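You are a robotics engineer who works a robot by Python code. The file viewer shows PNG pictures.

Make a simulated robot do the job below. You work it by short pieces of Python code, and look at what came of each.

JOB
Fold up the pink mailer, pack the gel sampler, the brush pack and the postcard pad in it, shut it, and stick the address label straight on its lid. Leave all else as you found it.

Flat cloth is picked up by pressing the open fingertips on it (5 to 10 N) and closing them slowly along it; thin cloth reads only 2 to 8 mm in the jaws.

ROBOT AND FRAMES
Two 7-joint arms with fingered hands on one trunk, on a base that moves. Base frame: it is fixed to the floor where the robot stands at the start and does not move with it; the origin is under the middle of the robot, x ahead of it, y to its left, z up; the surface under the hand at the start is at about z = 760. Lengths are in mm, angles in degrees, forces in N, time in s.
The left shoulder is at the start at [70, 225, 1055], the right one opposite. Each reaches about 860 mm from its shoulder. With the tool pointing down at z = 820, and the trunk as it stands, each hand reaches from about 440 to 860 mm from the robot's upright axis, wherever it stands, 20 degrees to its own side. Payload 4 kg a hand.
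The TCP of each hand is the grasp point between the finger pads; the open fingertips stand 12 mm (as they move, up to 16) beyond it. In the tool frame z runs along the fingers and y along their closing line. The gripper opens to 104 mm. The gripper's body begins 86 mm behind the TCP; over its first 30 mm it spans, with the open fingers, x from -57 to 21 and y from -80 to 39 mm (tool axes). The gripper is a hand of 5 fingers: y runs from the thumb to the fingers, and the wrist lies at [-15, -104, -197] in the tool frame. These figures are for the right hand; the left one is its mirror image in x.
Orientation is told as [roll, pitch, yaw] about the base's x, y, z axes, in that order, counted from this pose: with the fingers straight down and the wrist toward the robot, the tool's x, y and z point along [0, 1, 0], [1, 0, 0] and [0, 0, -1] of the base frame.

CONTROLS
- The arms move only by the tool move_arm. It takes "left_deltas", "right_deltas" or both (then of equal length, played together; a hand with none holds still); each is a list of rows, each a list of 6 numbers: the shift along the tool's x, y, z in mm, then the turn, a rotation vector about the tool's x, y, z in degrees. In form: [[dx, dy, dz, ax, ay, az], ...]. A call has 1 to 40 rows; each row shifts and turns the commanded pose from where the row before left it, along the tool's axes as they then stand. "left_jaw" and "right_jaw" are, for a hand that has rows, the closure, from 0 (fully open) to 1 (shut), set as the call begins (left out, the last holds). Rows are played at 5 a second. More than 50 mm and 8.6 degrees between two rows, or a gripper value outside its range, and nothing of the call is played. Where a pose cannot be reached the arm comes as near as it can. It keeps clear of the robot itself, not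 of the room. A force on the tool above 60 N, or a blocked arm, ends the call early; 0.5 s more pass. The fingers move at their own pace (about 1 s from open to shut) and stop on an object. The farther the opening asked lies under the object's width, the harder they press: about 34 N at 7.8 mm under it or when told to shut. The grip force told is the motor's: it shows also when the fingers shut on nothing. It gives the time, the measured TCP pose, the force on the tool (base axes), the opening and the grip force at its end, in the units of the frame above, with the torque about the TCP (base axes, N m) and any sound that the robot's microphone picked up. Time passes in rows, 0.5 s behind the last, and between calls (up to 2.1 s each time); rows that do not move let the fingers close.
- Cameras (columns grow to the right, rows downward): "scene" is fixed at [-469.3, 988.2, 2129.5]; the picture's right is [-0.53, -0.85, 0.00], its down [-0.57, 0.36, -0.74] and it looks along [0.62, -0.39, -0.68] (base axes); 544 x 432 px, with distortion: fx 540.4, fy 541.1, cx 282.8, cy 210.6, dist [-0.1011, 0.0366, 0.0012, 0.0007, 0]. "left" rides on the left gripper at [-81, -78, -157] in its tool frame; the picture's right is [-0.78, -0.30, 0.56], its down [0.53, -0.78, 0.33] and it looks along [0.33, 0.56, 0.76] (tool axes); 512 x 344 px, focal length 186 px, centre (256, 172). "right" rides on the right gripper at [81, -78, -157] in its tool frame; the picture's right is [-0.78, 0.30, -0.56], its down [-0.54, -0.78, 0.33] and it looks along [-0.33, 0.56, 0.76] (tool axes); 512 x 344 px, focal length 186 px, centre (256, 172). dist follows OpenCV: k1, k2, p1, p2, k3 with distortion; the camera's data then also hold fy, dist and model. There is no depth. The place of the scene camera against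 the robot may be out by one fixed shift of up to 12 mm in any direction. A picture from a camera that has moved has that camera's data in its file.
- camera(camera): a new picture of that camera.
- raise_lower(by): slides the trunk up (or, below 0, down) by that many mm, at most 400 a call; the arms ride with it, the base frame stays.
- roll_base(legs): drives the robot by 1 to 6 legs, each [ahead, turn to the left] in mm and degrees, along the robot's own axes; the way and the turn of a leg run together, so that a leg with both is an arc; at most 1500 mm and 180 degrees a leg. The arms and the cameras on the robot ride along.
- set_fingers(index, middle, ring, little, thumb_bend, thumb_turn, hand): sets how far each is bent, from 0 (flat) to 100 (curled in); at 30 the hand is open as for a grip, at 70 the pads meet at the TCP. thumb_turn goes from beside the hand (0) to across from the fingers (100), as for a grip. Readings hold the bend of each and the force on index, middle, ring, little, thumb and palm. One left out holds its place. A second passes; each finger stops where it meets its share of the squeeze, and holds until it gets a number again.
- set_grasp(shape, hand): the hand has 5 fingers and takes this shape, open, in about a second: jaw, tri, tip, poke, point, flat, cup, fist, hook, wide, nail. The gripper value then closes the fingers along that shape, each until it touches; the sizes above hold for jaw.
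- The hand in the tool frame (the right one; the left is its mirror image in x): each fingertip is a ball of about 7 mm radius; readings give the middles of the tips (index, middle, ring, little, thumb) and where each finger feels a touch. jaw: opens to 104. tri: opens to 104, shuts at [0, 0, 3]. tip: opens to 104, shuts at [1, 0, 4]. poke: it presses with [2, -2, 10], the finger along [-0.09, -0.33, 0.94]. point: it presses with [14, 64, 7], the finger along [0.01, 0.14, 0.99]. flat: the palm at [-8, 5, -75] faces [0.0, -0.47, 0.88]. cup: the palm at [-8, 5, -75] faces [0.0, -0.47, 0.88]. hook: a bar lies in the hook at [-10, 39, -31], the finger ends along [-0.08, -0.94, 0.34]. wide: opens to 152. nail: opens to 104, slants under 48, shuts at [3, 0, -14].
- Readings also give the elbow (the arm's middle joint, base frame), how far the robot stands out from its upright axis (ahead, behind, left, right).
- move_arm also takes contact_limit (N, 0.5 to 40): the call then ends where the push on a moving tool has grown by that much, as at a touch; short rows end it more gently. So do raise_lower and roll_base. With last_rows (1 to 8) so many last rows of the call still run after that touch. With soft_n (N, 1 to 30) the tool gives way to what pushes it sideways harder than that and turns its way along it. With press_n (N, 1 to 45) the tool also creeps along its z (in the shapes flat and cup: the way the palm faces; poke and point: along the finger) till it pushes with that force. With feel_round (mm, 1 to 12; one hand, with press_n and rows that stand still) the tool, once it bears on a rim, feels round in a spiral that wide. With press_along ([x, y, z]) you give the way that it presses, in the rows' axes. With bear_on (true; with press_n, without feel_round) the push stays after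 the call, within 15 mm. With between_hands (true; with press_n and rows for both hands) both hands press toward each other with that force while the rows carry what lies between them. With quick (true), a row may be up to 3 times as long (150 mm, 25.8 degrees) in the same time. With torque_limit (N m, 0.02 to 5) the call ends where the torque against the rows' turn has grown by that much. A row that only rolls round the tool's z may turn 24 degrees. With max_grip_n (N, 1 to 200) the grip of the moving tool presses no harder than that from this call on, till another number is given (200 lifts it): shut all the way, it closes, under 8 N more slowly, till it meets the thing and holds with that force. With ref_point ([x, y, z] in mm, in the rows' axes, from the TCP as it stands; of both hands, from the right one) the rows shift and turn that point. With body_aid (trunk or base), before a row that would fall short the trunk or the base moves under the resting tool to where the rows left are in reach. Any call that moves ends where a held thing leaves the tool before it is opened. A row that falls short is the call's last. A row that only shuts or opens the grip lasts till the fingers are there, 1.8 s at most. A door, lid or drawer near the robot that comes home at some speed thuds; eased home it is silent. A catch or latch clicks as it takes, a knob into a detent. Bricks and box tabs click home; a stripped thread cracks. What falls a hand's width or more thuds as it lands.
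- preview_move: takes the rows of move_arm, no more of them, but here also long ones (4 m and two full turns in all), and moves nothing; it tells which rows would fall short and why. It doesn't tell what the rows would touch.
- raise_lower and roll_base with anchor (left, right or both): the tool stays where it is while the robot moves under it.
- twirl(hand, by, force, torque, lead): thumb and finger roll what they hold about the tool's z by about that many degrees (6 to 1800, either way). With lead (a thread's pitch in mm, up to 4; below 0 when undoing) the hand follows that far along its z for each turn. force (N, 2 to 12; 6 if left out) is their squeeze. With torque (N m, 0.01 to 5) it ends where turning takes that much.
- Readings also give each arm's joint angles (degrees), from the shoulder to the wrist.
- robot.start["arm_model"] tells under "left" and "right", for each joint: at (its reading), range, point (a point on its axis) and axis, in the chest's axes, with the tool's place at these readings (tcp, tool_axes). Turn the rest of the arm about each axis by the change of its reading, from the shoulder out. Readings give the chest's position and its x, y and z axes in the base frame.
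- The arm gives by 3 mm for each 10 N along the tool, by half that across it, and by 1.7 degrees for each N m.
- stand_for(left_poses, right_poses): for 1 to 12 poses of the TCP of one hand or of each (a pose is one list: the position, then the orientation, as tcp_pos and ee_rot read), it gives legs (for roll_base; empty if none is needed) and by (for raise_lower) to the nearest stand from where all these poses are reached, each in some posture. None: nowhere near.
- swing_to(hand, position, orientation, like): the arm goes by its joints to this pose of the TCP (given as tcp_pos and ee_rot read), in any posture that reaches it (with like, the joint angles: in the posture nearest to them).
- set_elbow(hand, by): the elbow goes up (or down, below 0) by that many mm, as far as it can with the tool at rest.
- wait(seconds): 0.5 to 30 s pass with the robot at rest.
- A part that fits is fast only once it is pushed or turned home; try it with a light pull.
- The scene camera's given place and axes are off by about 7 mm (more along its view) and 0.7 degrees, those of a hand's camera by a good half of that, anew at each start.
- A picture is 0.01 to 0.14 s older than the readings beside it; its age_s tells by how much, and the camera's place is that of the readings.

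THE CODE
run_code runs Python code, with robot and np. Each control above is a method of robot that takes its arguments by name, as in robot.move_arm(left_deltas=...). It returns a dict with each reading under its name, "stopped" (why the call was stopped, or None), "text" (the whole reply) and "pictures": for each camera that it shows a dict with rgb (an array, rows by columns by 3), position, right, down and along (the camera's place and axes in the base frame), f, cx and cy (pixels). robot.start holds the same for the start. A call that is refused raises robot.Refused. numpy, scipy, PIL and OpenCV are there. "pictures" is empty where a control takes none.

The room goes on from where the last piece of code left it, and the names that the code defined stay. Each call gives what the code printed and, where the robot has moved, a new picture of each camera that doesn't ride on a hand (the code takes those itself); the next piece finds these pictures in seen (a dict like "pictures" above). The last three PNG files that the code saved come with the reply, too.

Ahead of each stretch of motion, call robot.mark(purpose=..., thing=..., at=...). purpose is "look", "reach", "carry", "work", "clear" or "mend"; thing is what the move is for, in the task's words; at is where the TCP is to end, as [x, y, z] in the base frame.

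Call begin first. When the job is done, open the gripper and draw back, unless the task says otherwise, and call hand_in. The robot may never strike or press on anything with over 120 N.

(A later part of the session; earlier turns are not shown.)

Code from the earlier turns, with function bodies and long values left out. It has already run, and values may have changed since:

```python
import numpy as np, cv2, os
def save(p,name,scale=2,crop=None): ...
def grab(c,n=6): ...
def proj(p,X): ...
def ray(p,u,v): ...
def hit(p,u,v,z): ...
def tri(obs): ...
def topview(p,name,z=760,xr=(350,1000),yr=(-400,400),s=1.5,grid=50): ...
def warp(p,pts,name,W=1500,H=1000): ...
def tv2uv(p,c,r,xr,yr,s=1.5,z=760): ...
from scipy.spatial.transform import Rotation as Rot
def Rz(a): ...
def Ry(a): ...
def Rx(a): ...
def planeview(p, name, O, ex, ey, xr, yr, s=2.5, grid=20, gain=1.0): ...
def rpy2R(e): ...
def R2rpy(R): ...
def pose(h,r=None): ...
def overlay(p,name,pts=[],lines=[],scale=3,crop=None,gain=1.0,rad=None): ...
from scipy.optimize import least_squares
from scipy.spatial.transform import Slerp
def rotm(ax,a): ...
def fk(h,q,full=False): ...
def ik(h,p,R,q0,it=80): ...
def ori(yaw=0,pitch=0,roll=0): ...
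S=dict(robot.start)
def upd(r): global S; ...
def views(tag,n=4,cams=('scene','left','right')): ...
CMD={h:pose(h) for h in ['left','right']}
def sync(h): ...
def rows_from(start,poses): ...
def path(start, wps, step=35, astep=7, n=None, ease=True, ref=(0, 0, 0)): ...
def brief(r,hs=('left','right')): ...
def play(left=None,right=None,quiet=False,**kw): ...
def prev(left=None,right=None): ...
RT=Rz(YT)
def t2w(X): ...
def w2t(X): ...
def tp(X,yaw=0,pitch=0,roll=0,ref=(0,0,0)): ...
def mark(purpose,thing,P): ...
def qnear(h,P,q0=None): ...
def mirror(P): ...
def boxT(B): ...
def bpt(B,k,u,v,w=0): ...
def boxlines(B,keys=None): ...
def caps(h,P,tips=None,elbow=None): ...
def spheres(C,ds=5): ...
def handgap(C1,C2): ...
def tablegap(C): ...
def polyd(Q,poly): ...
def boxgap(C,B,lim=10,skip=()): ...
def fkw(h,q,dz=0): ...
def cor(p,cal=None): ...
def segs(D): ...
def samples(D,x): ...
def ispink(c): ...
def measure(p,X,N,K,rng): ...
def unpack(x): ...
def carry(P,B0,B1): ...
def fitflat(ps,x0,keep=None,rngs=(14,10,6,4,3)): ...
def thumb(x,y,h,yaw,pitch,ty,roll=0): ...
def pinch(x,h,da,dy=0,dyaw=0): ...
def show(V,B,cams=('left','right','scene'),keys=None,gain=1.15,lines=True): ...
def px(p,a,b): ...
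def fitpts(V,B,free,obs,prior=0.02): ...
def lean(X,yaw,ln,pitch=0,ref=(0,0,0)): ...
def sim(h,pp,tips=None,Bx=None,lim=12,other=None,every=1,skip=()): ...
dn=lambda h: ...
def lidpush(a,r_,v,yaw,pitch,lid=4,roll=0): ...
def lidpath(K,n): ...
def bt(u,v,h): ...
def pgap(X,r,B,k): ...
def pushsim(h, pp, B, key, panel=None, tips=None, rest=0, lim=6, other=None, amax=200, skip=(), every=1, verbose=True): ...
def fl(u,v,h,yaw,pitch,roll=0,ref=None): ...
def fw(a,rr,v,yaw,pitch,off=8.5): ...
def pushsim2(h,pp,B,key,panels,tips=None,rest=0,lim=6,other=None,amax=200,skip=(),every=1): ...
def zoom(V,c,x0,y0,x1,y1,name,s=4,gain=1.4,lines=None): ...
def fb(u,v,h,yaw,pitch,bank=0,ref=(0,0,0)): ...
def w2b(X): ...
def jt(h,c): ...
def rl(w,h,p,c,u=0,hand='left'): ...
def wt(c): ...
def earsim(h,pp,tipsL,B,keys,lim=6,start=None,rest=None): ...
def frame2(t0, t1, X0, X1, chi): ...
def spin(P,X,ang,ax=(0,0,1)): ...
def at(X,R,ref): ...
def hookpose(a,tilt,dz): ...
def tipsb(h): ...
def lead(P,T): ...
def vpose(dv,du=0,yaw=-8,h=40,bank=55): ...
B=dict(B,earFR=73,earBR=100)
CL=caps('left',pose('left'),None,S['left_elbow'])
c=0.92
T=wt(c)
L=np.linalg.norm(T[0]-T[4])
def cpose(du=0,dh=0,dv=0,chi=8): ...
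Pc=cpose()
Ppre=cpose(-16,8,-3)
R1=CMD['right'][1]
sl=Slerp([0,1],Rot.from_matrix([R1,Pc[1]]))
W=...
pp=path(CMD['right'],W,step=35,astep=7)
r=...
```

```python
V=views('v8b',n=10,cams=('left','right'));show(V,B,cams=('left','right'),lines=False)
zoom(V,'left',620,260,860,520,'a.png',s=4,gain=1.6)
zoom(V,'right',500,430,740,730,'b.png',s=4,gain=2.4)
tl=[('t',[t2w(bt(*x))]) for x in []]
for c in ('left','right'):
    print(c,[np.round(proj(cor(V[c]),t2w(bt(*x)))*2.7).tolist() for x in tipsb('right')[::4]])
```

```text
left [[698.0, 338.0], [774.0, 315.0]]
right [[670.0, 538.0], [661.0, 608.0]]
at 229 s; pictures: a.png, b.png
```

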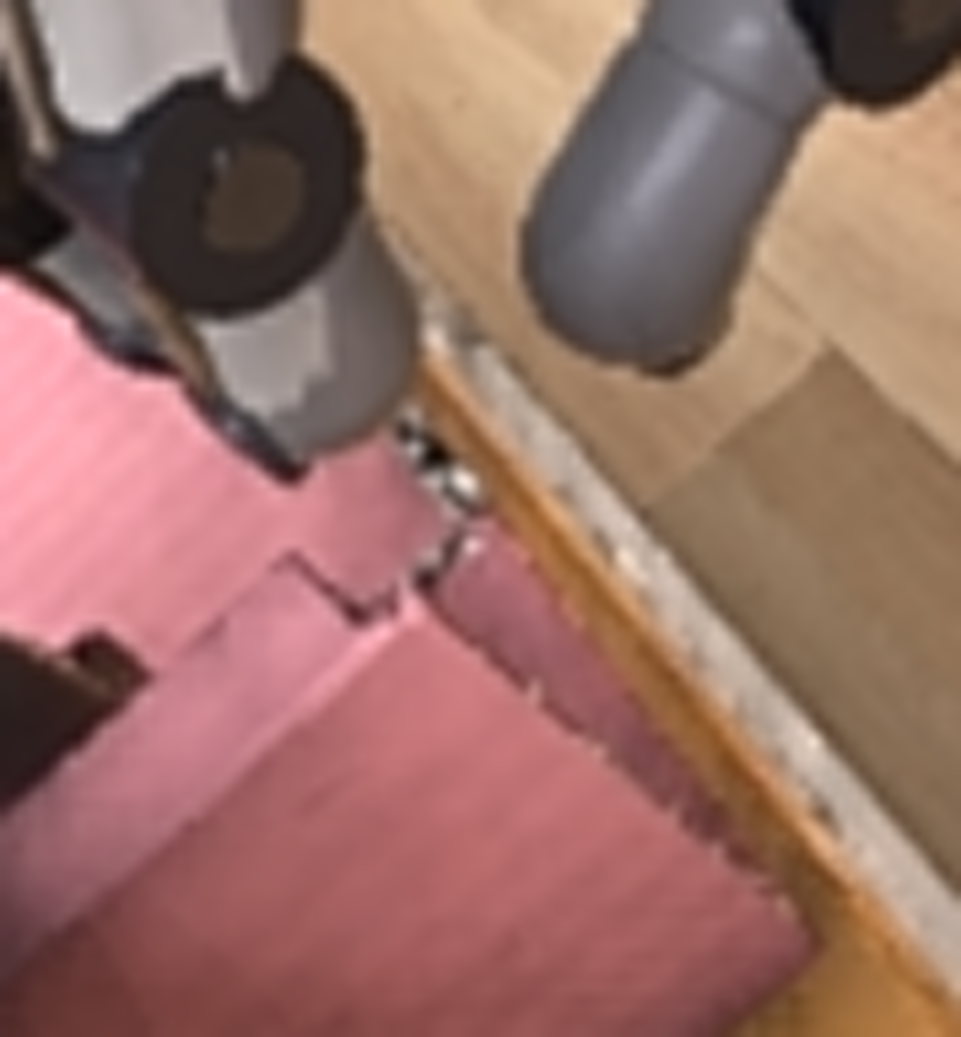

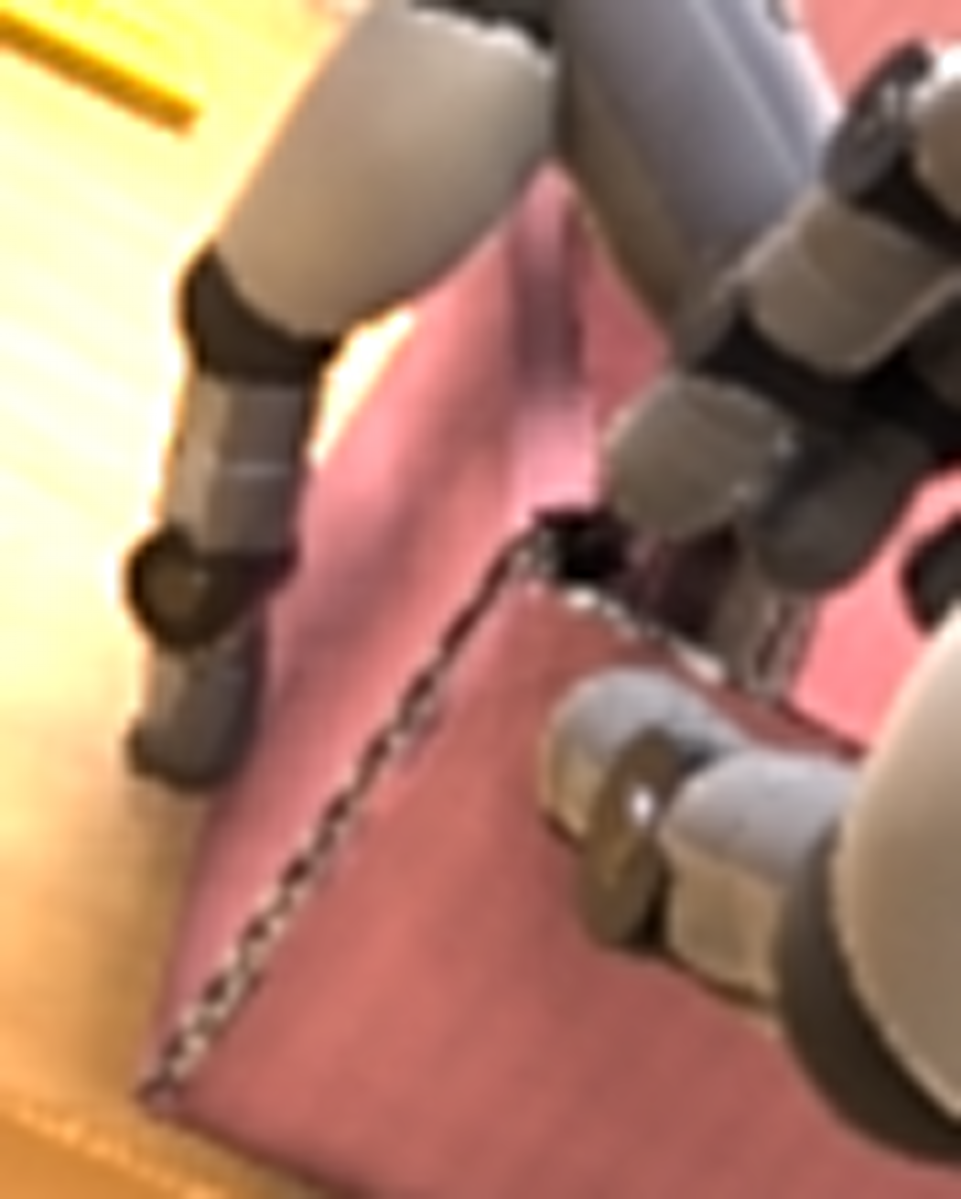

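```python
Cl,Cr=cor(V['left']),cor(V['right'])
def tri2(a,b,V=V):
    Cl,Cr=cor(V['left']),cor(V['right'])
    s=least_squares(lambda X:np.r_[proj(Cl,X)-px(V['left'],*a),proj(Cr,X)-px(V['right'],*b)],t2w([0,50,50]));return s.x,s.fun
for n,a,b in [('spine in',(690.8,397.2),(650.3,555.6)),('outer top',(720.8,409.2),(629.5,561.8)),('front top',(740,387),(632,574)),('base',(821,494),(537,704)),('idx',(699,345),(672,543)),('thumb',(776,325),(657,616))]:
    X,e=tri2(a,b);print(n,np.round(w2b(X),1),np.round(e,1))
print(tipsb('right'))
```

```text
spine in [-65.6 106.2  78.1] [ 0.2  0.2  0.4 -0.1]
outer top [-69.5 112.5  73.4] [ 0.4  0.4  0.9 -0.2]
front top [-76.8 110.6  72.5] [ 0.6  0.5  1.1 -0.2]
base [-68.8 112.2  -0.4] [0.3 0.3 0.5 0. ]
idx [-76.8 105.7  89.5] [-0.4 -0.4 -0.8  0.3]
thumb [-94.   99.6  69.5] [ 0.1  0.1  0.2 -0.1]
[[-77.9, 106.8, 91.5], [-73.0, 90.6, 91.3], [-73.2, 73.4, 94.9], [-78.7, 58.7, 103.6], [-95.2, 100.1, 73.0]]
at 229 s; pictures: none, as the robot has not moved
```

```python
def sh(P,du=0,dv=0,dh=0): return (P[0]+RT@Rz(B['yaw'])@np.array([du,dv,dh],float),P[1])
P0=CMD['right'];P1=sh(P0,8,1,-4.5);P2=sh(P0,20,1,-4.5)
mark('work','pink mailer: front wall upright, press the left spine',P2)
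r=play(right=path(P0,[P1,P2],n=5))
print(tipsb('right'))
V=views('v9',n=6,cams=('left','right'));show(V,B,cams=('left','right'),lines=False)
zoom(V,'left',620,260,860,520,'a.png',s=4,gain=1.6)
zoom(V,'right',500,430,740,730,'b.png',s=4,gain=2.4)
```

```text
t 230.5 stopped None
  left tcp [638.4  48.6 773.6] T [ 19.9 113.8  13.3] err [ 1.  -0.2  4.7] 0.4 F [-0.   1.3  6.8] w 18.1 ff [5.0, 2.3, 0.1, 0.1, 3.8, 0.0] q [49, 31, -53, 82, 87, -78, -64]
  right tcp [596.7  24.7 839.8] T [-27.  103.3  79.5] err [-1.5  0.5  0.3] 0.1 F [-2.9  1.2  1.4] w 13.5 ff [0.0, 0.0, 0.1, 0.0, 2.7, 0.0] q [4, -2, -58, 107, -66, -58, 65]
   left_touch [[-8.8, 17.7, 9.9], [7.8, 14.0, 11.1], None, None, [1.2, -4.8, 3.2]]
   right_touch [None, None, None, None, [-0.6, -11.0, 7.0]]
   right joints allow a turn about the tool's z of [10.0, -230.0]
[[-55.1, 107.8, 85.7], [-53.7, 89.8, 85.7], [-53.6, 72.6, 88.6], [-59.1, 57.9, 97.3], [-74.1, 99.6, 66.5]]
at 231 s; pictures: scene, a.png, b.png
```

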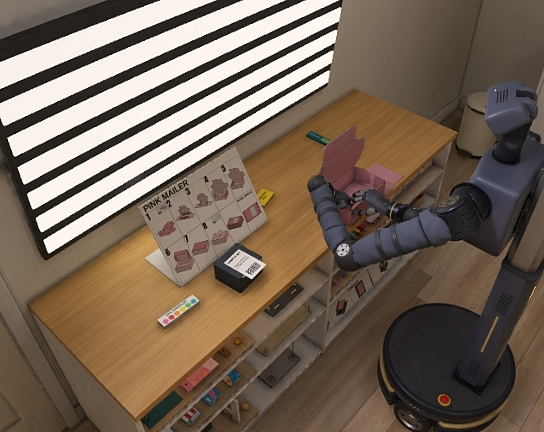

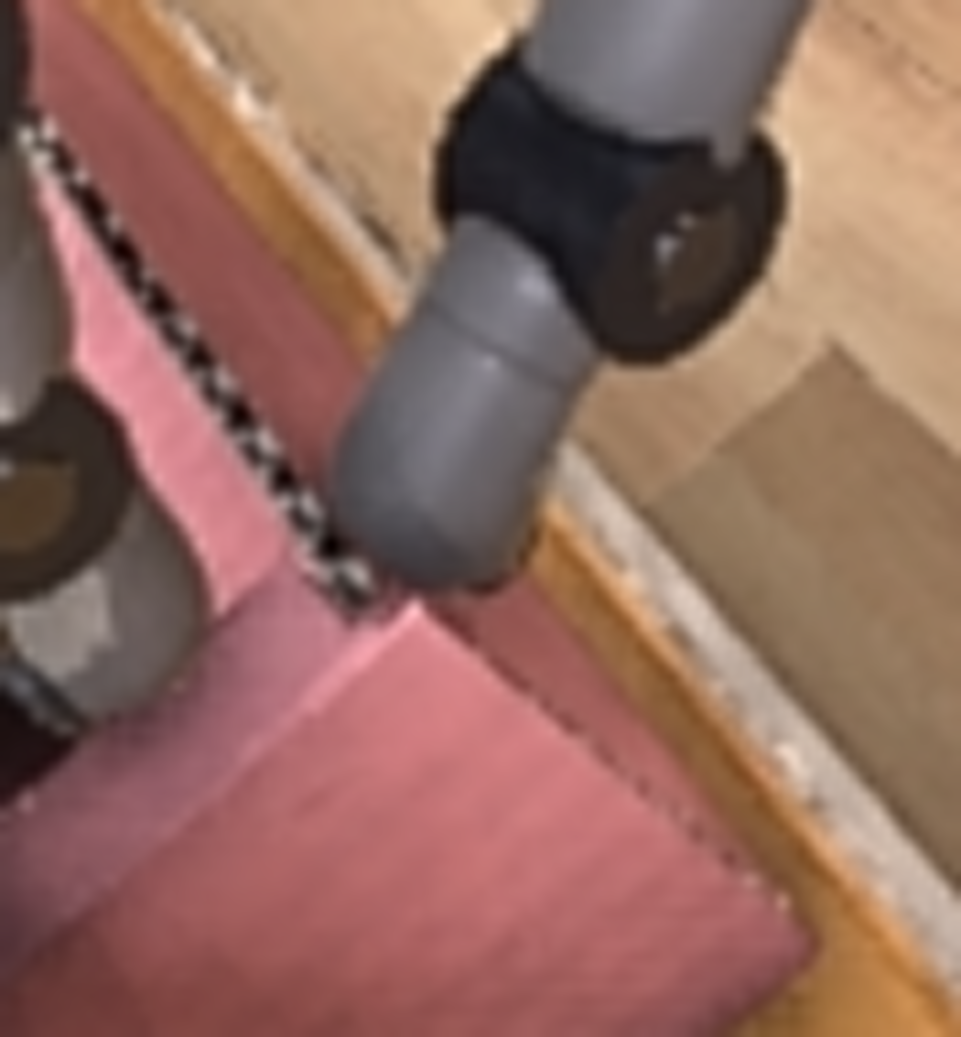

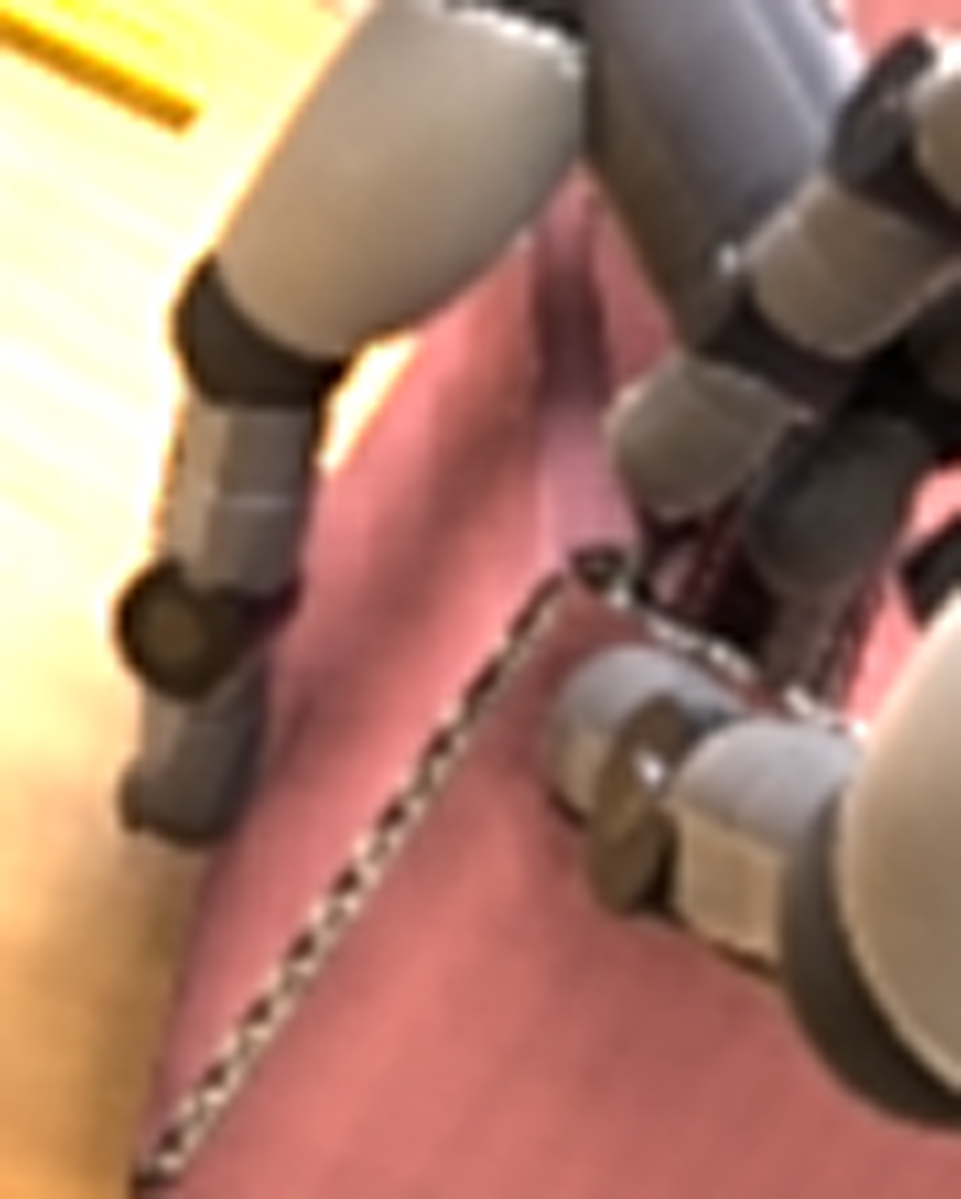

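```python
P0=CMD['right'];P1=sh(P0,0,1.7,-1);P2=sh(P0,0,1.7,-13)
r=play(right=path(P0,[P1,P2],n=5,ease=False)+[P2])
print(tipsb('right'))
V=views('v10',n=6,cams=('left','right'));show(V,B,cams=('left','right'),lines=False)
zoom(V,'left',620,260,860,520,'a.png',s=4,gain=1.6)
zoom(V,'right',500,430,740,730,'b.png',s=4,gain=2.4)
```

```text
t 232.2 stopped None
  left tcp [637.9  48.6 773.6] T [ 19.5 113.9  13.3] err [ 0.5 -0.1  4.7] 0.5 F [1.8 1.7 4.9] w 17.8 ff [4.6, 1.7, 0.0, 0.1, 3.7, 0.0] q [49, 31, -53, 82, 87, -78, -64]
  right tcp [593.1  25.1 834.1] T [-30.3 104.7  73.8] err [-4.8  0.2  7.6] 0.8 F [-7.4 -1.5 11.2] w 10.1 ff [9.3, 0.0, 0.0, 0.0, 4.8, 0.1] q [4, -2, -58, 105, -68, -58, 68]
   left_touch [[-8.9, 17.1, 9.1], [7.5, 13.9, 11.2], None, None, [1.4, -5.0, 2.1]]
   right_touch [[6.2, 12.8, 7.5], None, None, None, [-1.1, -9.3, 8.7]]
   right joints allow a turn about the tool's z of [10.0, -230.0]
[[-55.5, 108.4, 82.5], [-57.1, 91.2, 80.1], [-57.1, 73.9, 82.9], [-62.8, 59.2, 91.5], [-77.3, 101.8, 62.1]]
at 232 s; pictures: scene, a.png, b.png
```

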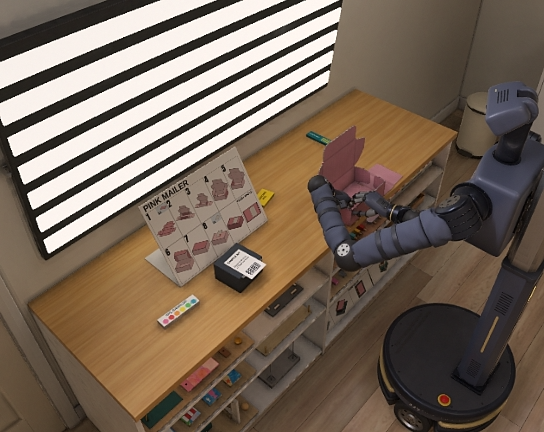

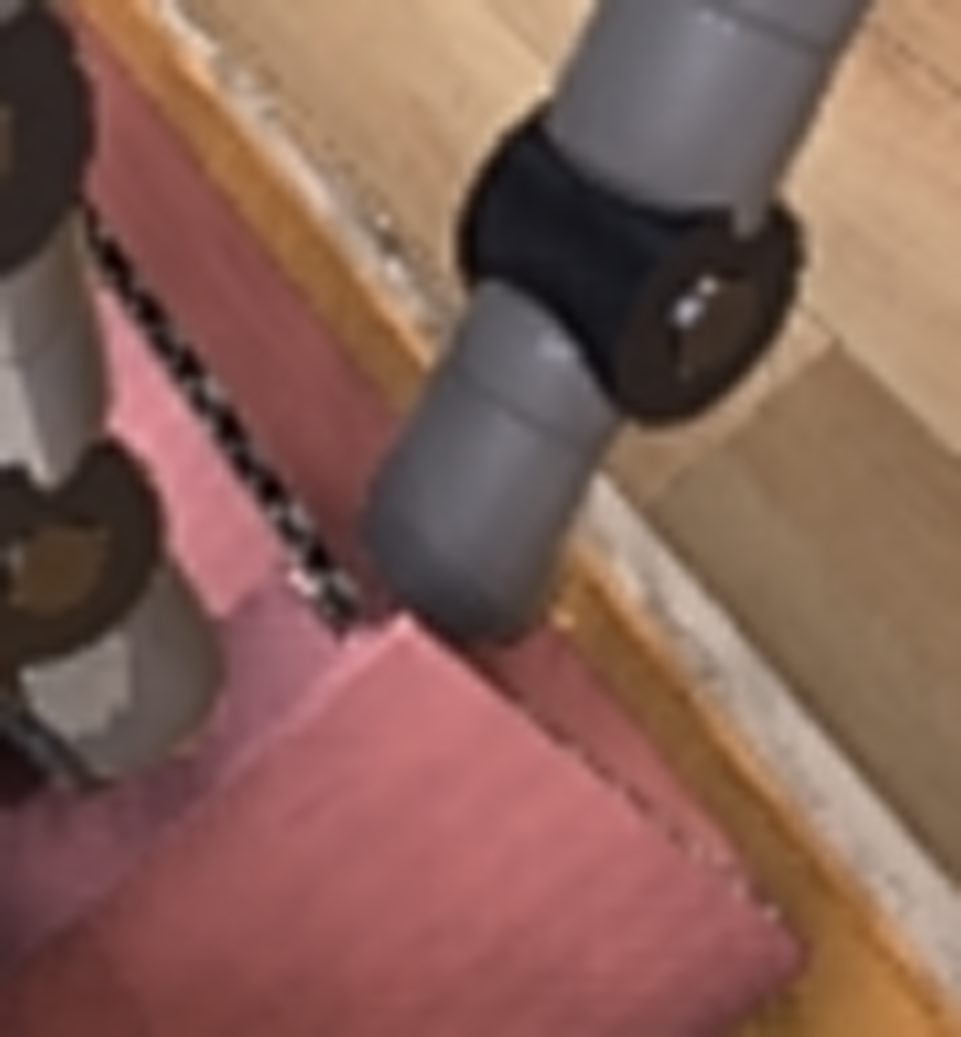

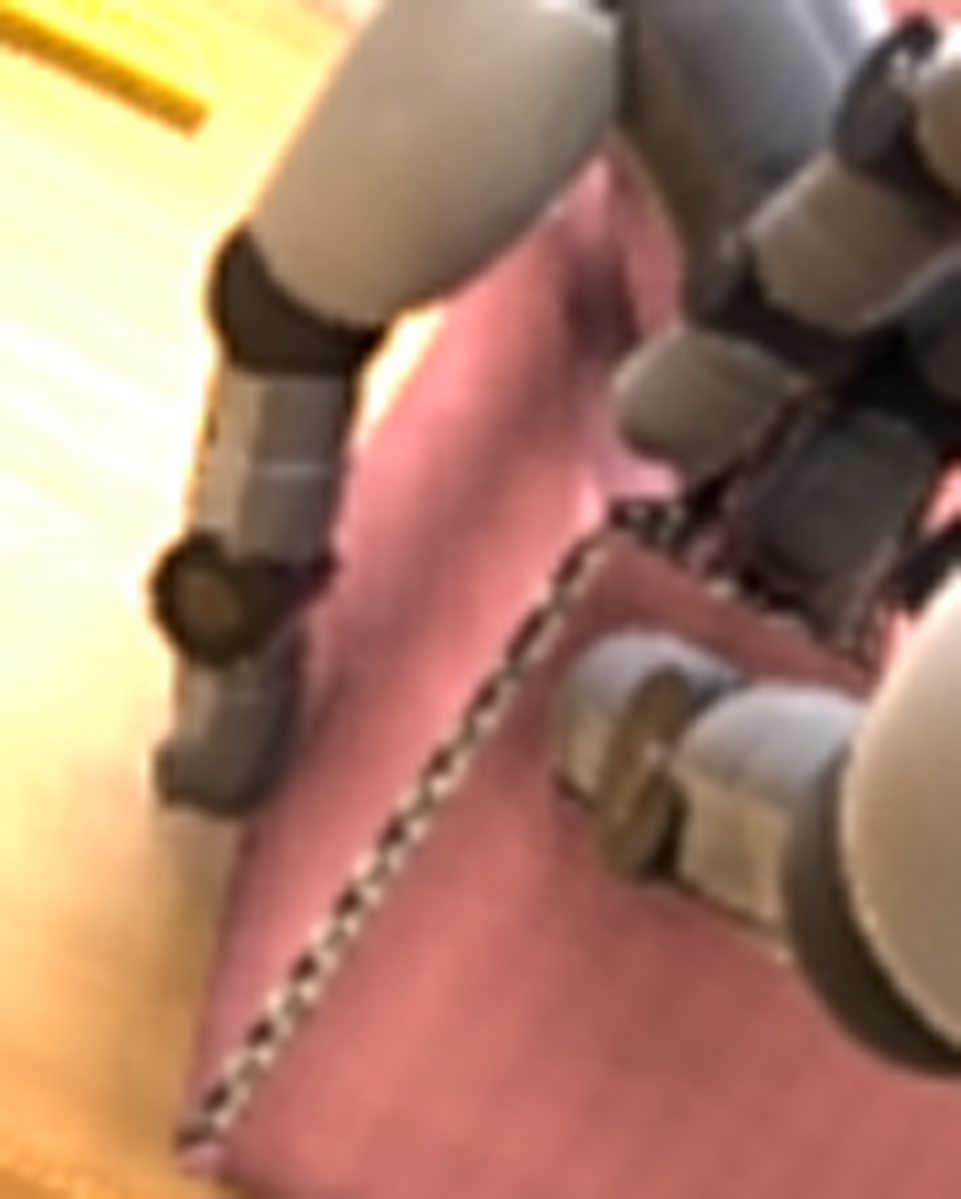

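```python
P0=CMD['left'];X=pose('left')[0]
P1=spin(sh(P0,0,0,11),sh(P0,0,0,11)[0],6)
mark('work','pink mailer: push the left tabs into their slots',P1)
r=play(left=path(P0,[P1],n=3,ease=False)+[P1]*3,left_jaw=1,max_grip_n=14)
print(tipsb('left'),tipsb('right'))
V=views('v11',n=6,cams=('left','right'));show(V,B,cams=('left','right'),lines=False)
zoom(V,'left',620,260,860,520,'a.png',s=4,gain=1.6)
zoom(V,'right',500,430,740,730,'b.png',s=4,gain=2.4)
```

```text
t 233.7 stopped None
  left tcp [636.8  49.  778.3] T [ 18.5 114.6  18. ] err [-0.4  0.7 -1.6] 0.2 F [ 3.8  2.6 -2.1] w 11.0 ff [3.1, 1.9, 1.8, 0.0, 9.4, 0.0] q [48, 33, -53, 86, 85, -76, -57]
  right tcp [595.1  27.3 835.1] T [-27.7 106.2  74.8] err [-2.3  1.7  8.6] 0.8 F [-5.4 -1.9 12.8] w 10.0 ff [9.8, 0.0, 0.1, 0.0, 7.2, 0.0] q [4, -2, -58, 106, -68, -58, 67]
   left_mean force [1.38, 2.86, -2.5]
   left_touch [[-5.9, 8.1, 3.1], [11.6, 7.9, 2.7], [27.2, 7.7, -0.6], None, [0.7, -1.3, 2.3]]
   right_mean force [-4.21, -2.79, 13.13]
   right_touch [[4.9, 12.0, 8.3], None, None, None, [-3.2, -12.0, 8.9]]
   left joints allow a turn about the tool's z of [130.0, -130.0]
[[-28.0, 99.4, 14.7], [-10.8, 97.5, 14.7], [5.1, 97.4, 17.7], [21.2, 96.7, 30.0], [-20.2, 118.1, 15.8]] [[-55.0, 110.9, 83.3], [-54.6, 92.7, 81.1], [-54.6, 75.5, 83.9], [-60.3, 60.7, 92.5], [-73.6, 102.5, 61.0]]
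at 234 s; pictures: scene, a.png, b.png
```

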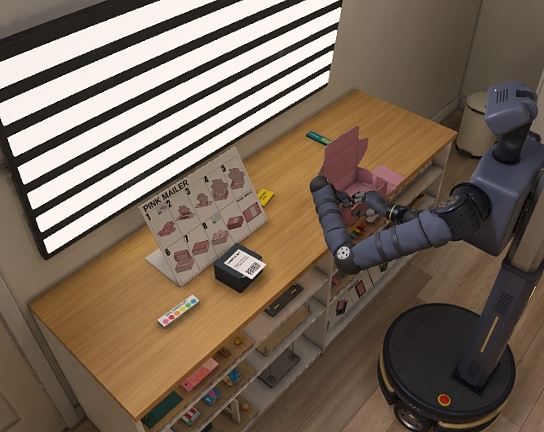

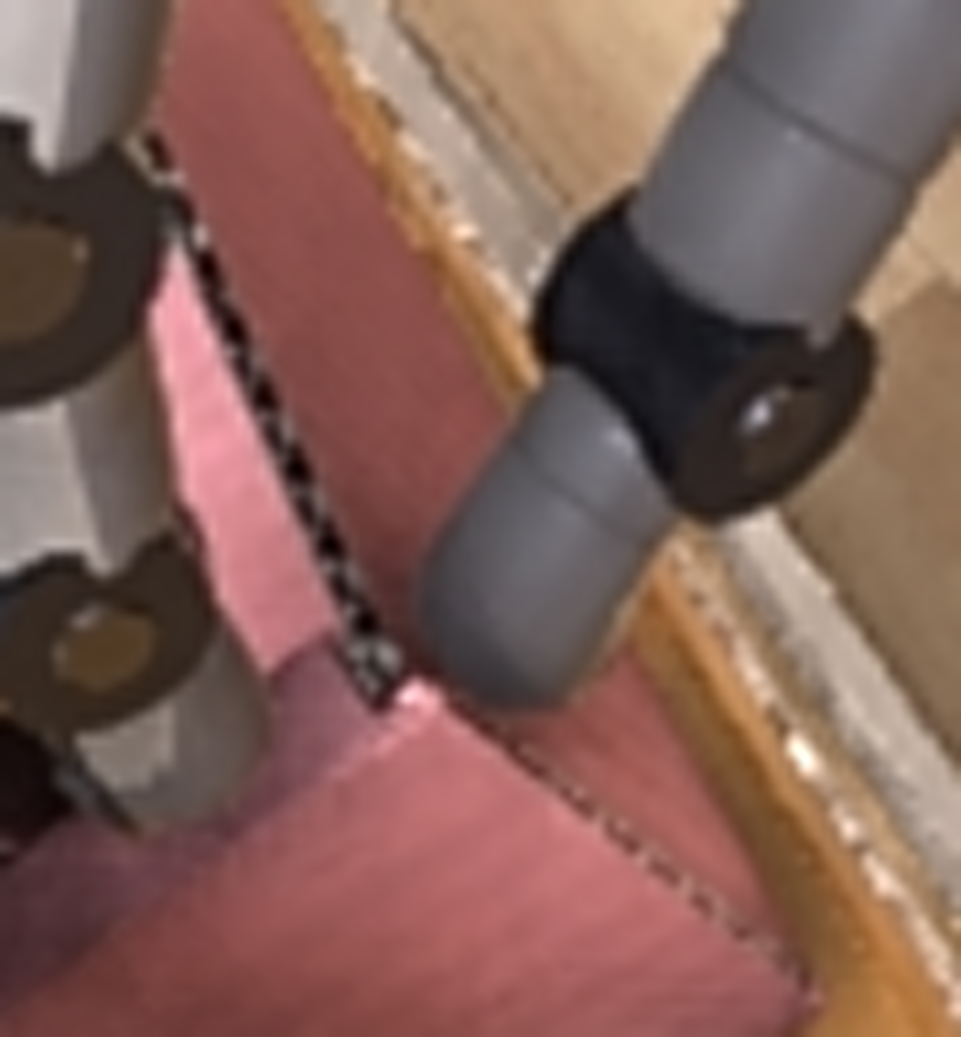

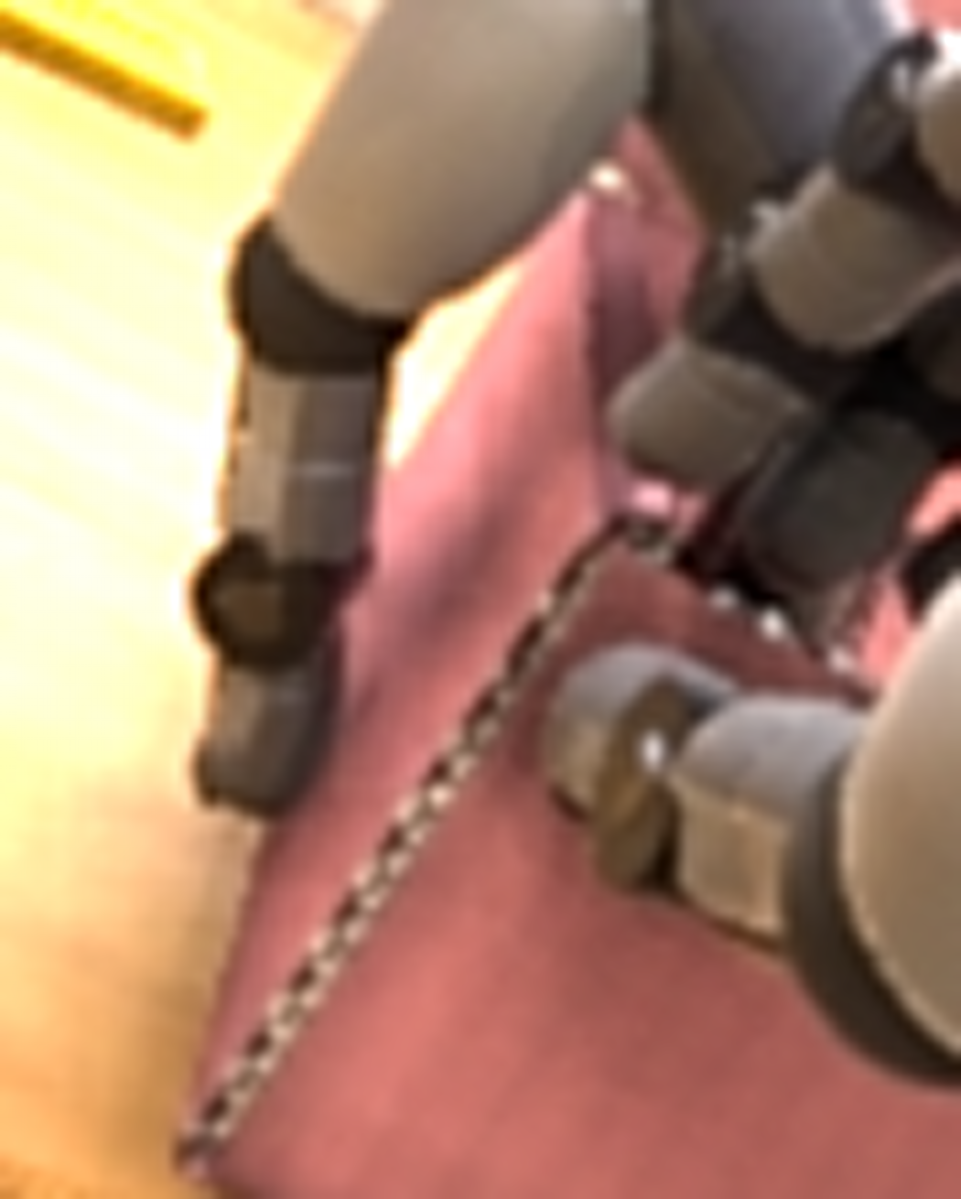

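```python
PL=sh(CMD['left'],0,0,-9);PR=sh(CMD['right'],1.5,-1.5,-10)
r=play(left=path(CMD['left'],[PL],n=4,ease=False)+[PL]*2,right=path(CMD['right'],[PR],n=4,ease=False))
print(tipsb('left'),tipsb('right'))
V=views('v12',n=6,cams=('left','right'));show(V,B,cams=('left','right'),lines=False)
zoom(V,'left',620,260,860,520,'c.png',s=4,gain=1.6)
zoom(V,'right',500,430,740,730,'b.png',s=4,gain=2.4)
```

```text
t 235.4 stopped None
  left tcp [636.   49.  776.2] T [ 17.8 114.9  15.9] err [-1.2  0.9  5.3] 0.5 F [1.2 4.1 5.9] w 10.3 ff [4.1, 2.9, 2.1, 0.8, 14.1, 0.0] q [48, 33, -52, 85, 85, -75, -57]
  right tcp [595.8  25.6 832.4] T [-27.6 104.4  72.1] err [-3.6  1.4 15.9] 1.9 F [-5.6  0.4 23.1] w 13.4 ff [21.7, 0.0, 0.1, 0.0, 3.4, 0.0] q [5, -1, -59, 105, -69, -57, 70]
   left_mean force [-0.3, 3.8, 5.85]
   left_touch [[-6.0, 8.1, 2.7], [11.0, 7.6, 2.5], [27.0, 8.0, -0.9], [42.7, 7.9, -12.3], [0.0, -1.1, 2.1]]
   right_mean force [-5.82, -2.64, 23.53]
   right_touch [[4.5, 14.7, 10.2], None, None, None, [-2.7, -10.6, 7.8]]
   left joints allow a turn about the tool's z of [130.0, -140.0]
   right joints allow a turn about the tool's z of [10.0, -220.0]
[[-28.8, 99.7, 12.6], [-11.2, 98.5, 12.8], [4.3, 97.6, 15.8], [19.9, 97.3, 28.1], [-21.9, 118.0, 14.4]] [[-53.2, 108.0, 81.4], [-54.4, 90.9, 78.5], [-54.4, 73.6, 81.2], [-60.1, 58.8, 89.6], [-74.0, 100.9, 59.8]]
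at 235 s; pictures: scene, a.png, c.png, b.png
```

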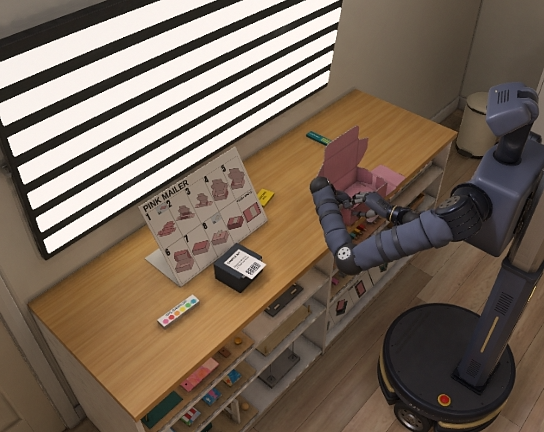

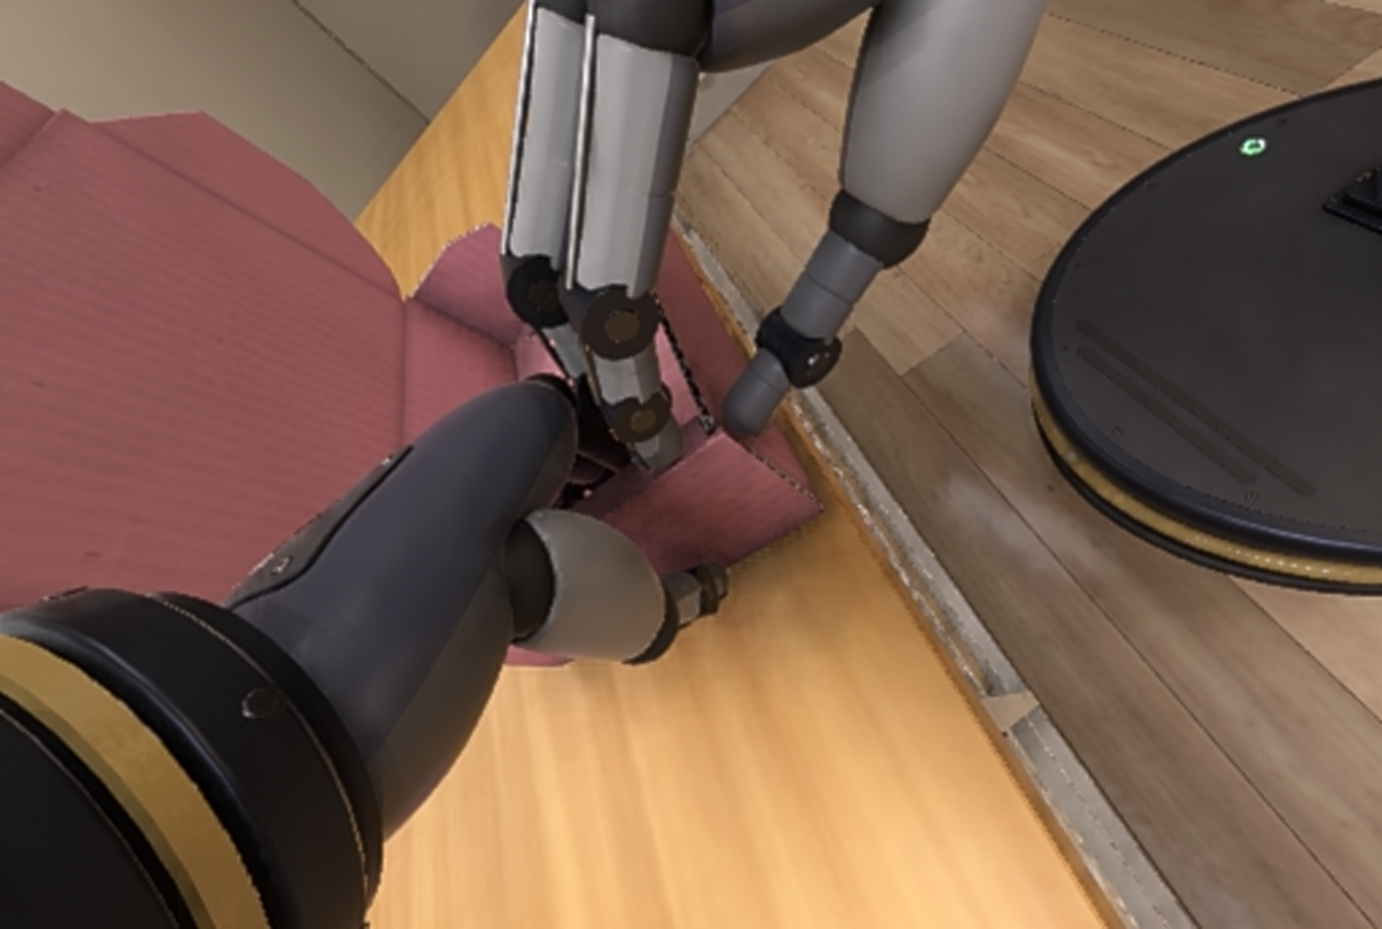

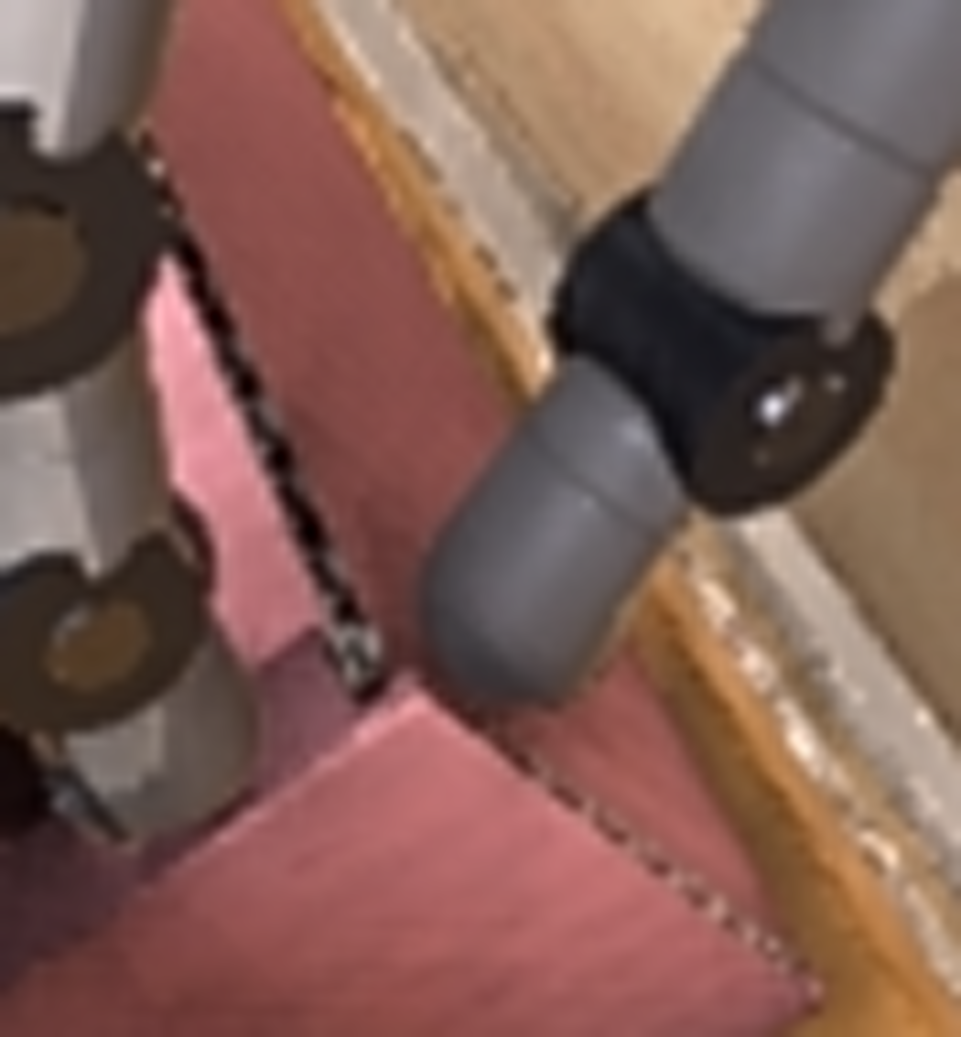

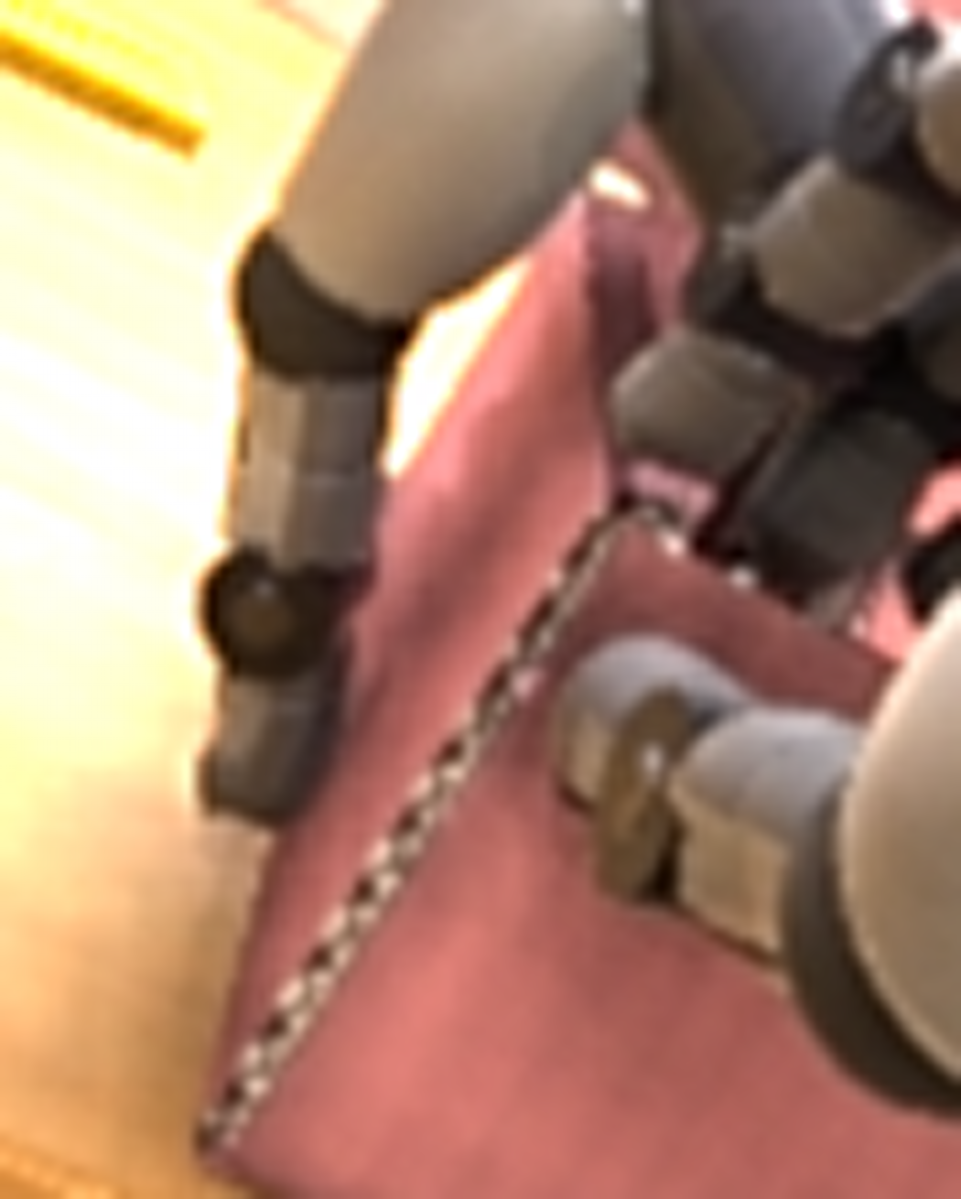

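```python
r=play(left=[CMD['left']]*6,left_jaw=1,max_grip_n=40)
print(tipsb('left'),tipsb('right'))
print(r['text'][:700])
V=views('v13',n=6,cams=('left','right'));show(V,B,cams=('left','right'),lines=False)
zoom(V,'left',620,260,860,520,'a.png',s=4,gain=1.6)
zoom(V,'right',500,430,740,730,'b.png',s=4,gain=2.4)
```

```text
t 237.1 stopped None
  left tcp [637.9  51.5 776.7] T [ 20.3 116.7  16.4] err [1.4 2.7 5.8] 0.7 F [3.4 3.3 5.5] w 8.7 ff [15.2, 7.5, 5.4, 2.0, 32.5, 0.0] q [48, 33, -52, 85, 85, -75, -58]
  right tcp [595.9  28.1 832.8] T [-26.7 106.8  72.5] err [-2.7  3.8 16.3] 2.0 F [-3.2  4.2 22.9] w 12.3 ff [23.6, 0.1, 0.0, 0.0, 4.0, 0.0] q [5, -1, -59, 105, -69, -57, 70]
   left_mean force [1.49, 4.44, 5.13]
   left_touch [[-7.7, 6.8, 3.1], [10.4, 7.7, 3.1], [27.0, 8.4, 0.5], [42.0, 8.0, -11.9], [0.2, -1.1, 2.6]]
   right_mean force [-4.86, -1.94, 24.31]
   right_touch [[5.6, 13.3, 10.9], None, None, None, [-1.3, -11.6, 7.9]]
   left joints allow a turn about the tool's z of [130.0, -140.0]
[[-27.5, 102.1, 13.2], [-8.7, 100.3, 13.4], [8.7, 100.5, 16.8], [22.2, 99.4, 28.8], [-18.9, 119.2, 14.5]] [[-54.8, 112.2, 81.0], [-53.6, 93.2, 78.9], [-53.5, 76.0, 81.5], [-59.3, 61.1, 89.8], [-73.4, 102.8, 59.1]]
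time: 237.1
left_tcp_pos: [637.9, 51.5, 776.7]
left_ee_rot: [0.4, 0.0, -75.9]
left_contact_force: [2.3, 4.2, 5.5]
left_mean force: [1.49, 4.44, 5.13]
left_wrist_torque: [0.08, -0.02, -0.21]
left_width: 8.7
left_grasp_force: 34.7
left_shape: jaw
left_bend: [68.0, 67.0, 67.0, 68.0, 70.0, 100.0]
left_finger forces: [15.2, 7.5, 5.4, 2.0, 32.5, 0.0]
left_fingertips: [[-7.6, 12.2, 3.1], [11.2, 13.1, 3.1], [28.6, 12.1, -0.2], [42.2, 12.6, -12.1], [0.2, -5.3, 1.9]]
left_touch: [[-7.7, 6.8, 3.1], [10.4, 7.7, 3.1], [27.0, 8.4, 0.5], [42.0, 8.0, -11.9], [0.2, -1.1, 2.6]]
left_joint angles: [47.6, 32.9, -52.5, 85.1, 85.1, -75.2, -57.5]
left_elbow: [334.6, 251.4, 952.1]
right_tcp_pos: [595.9, 28.1, 832.8
at 237 s; pictures: scene, a.png, b.png
```

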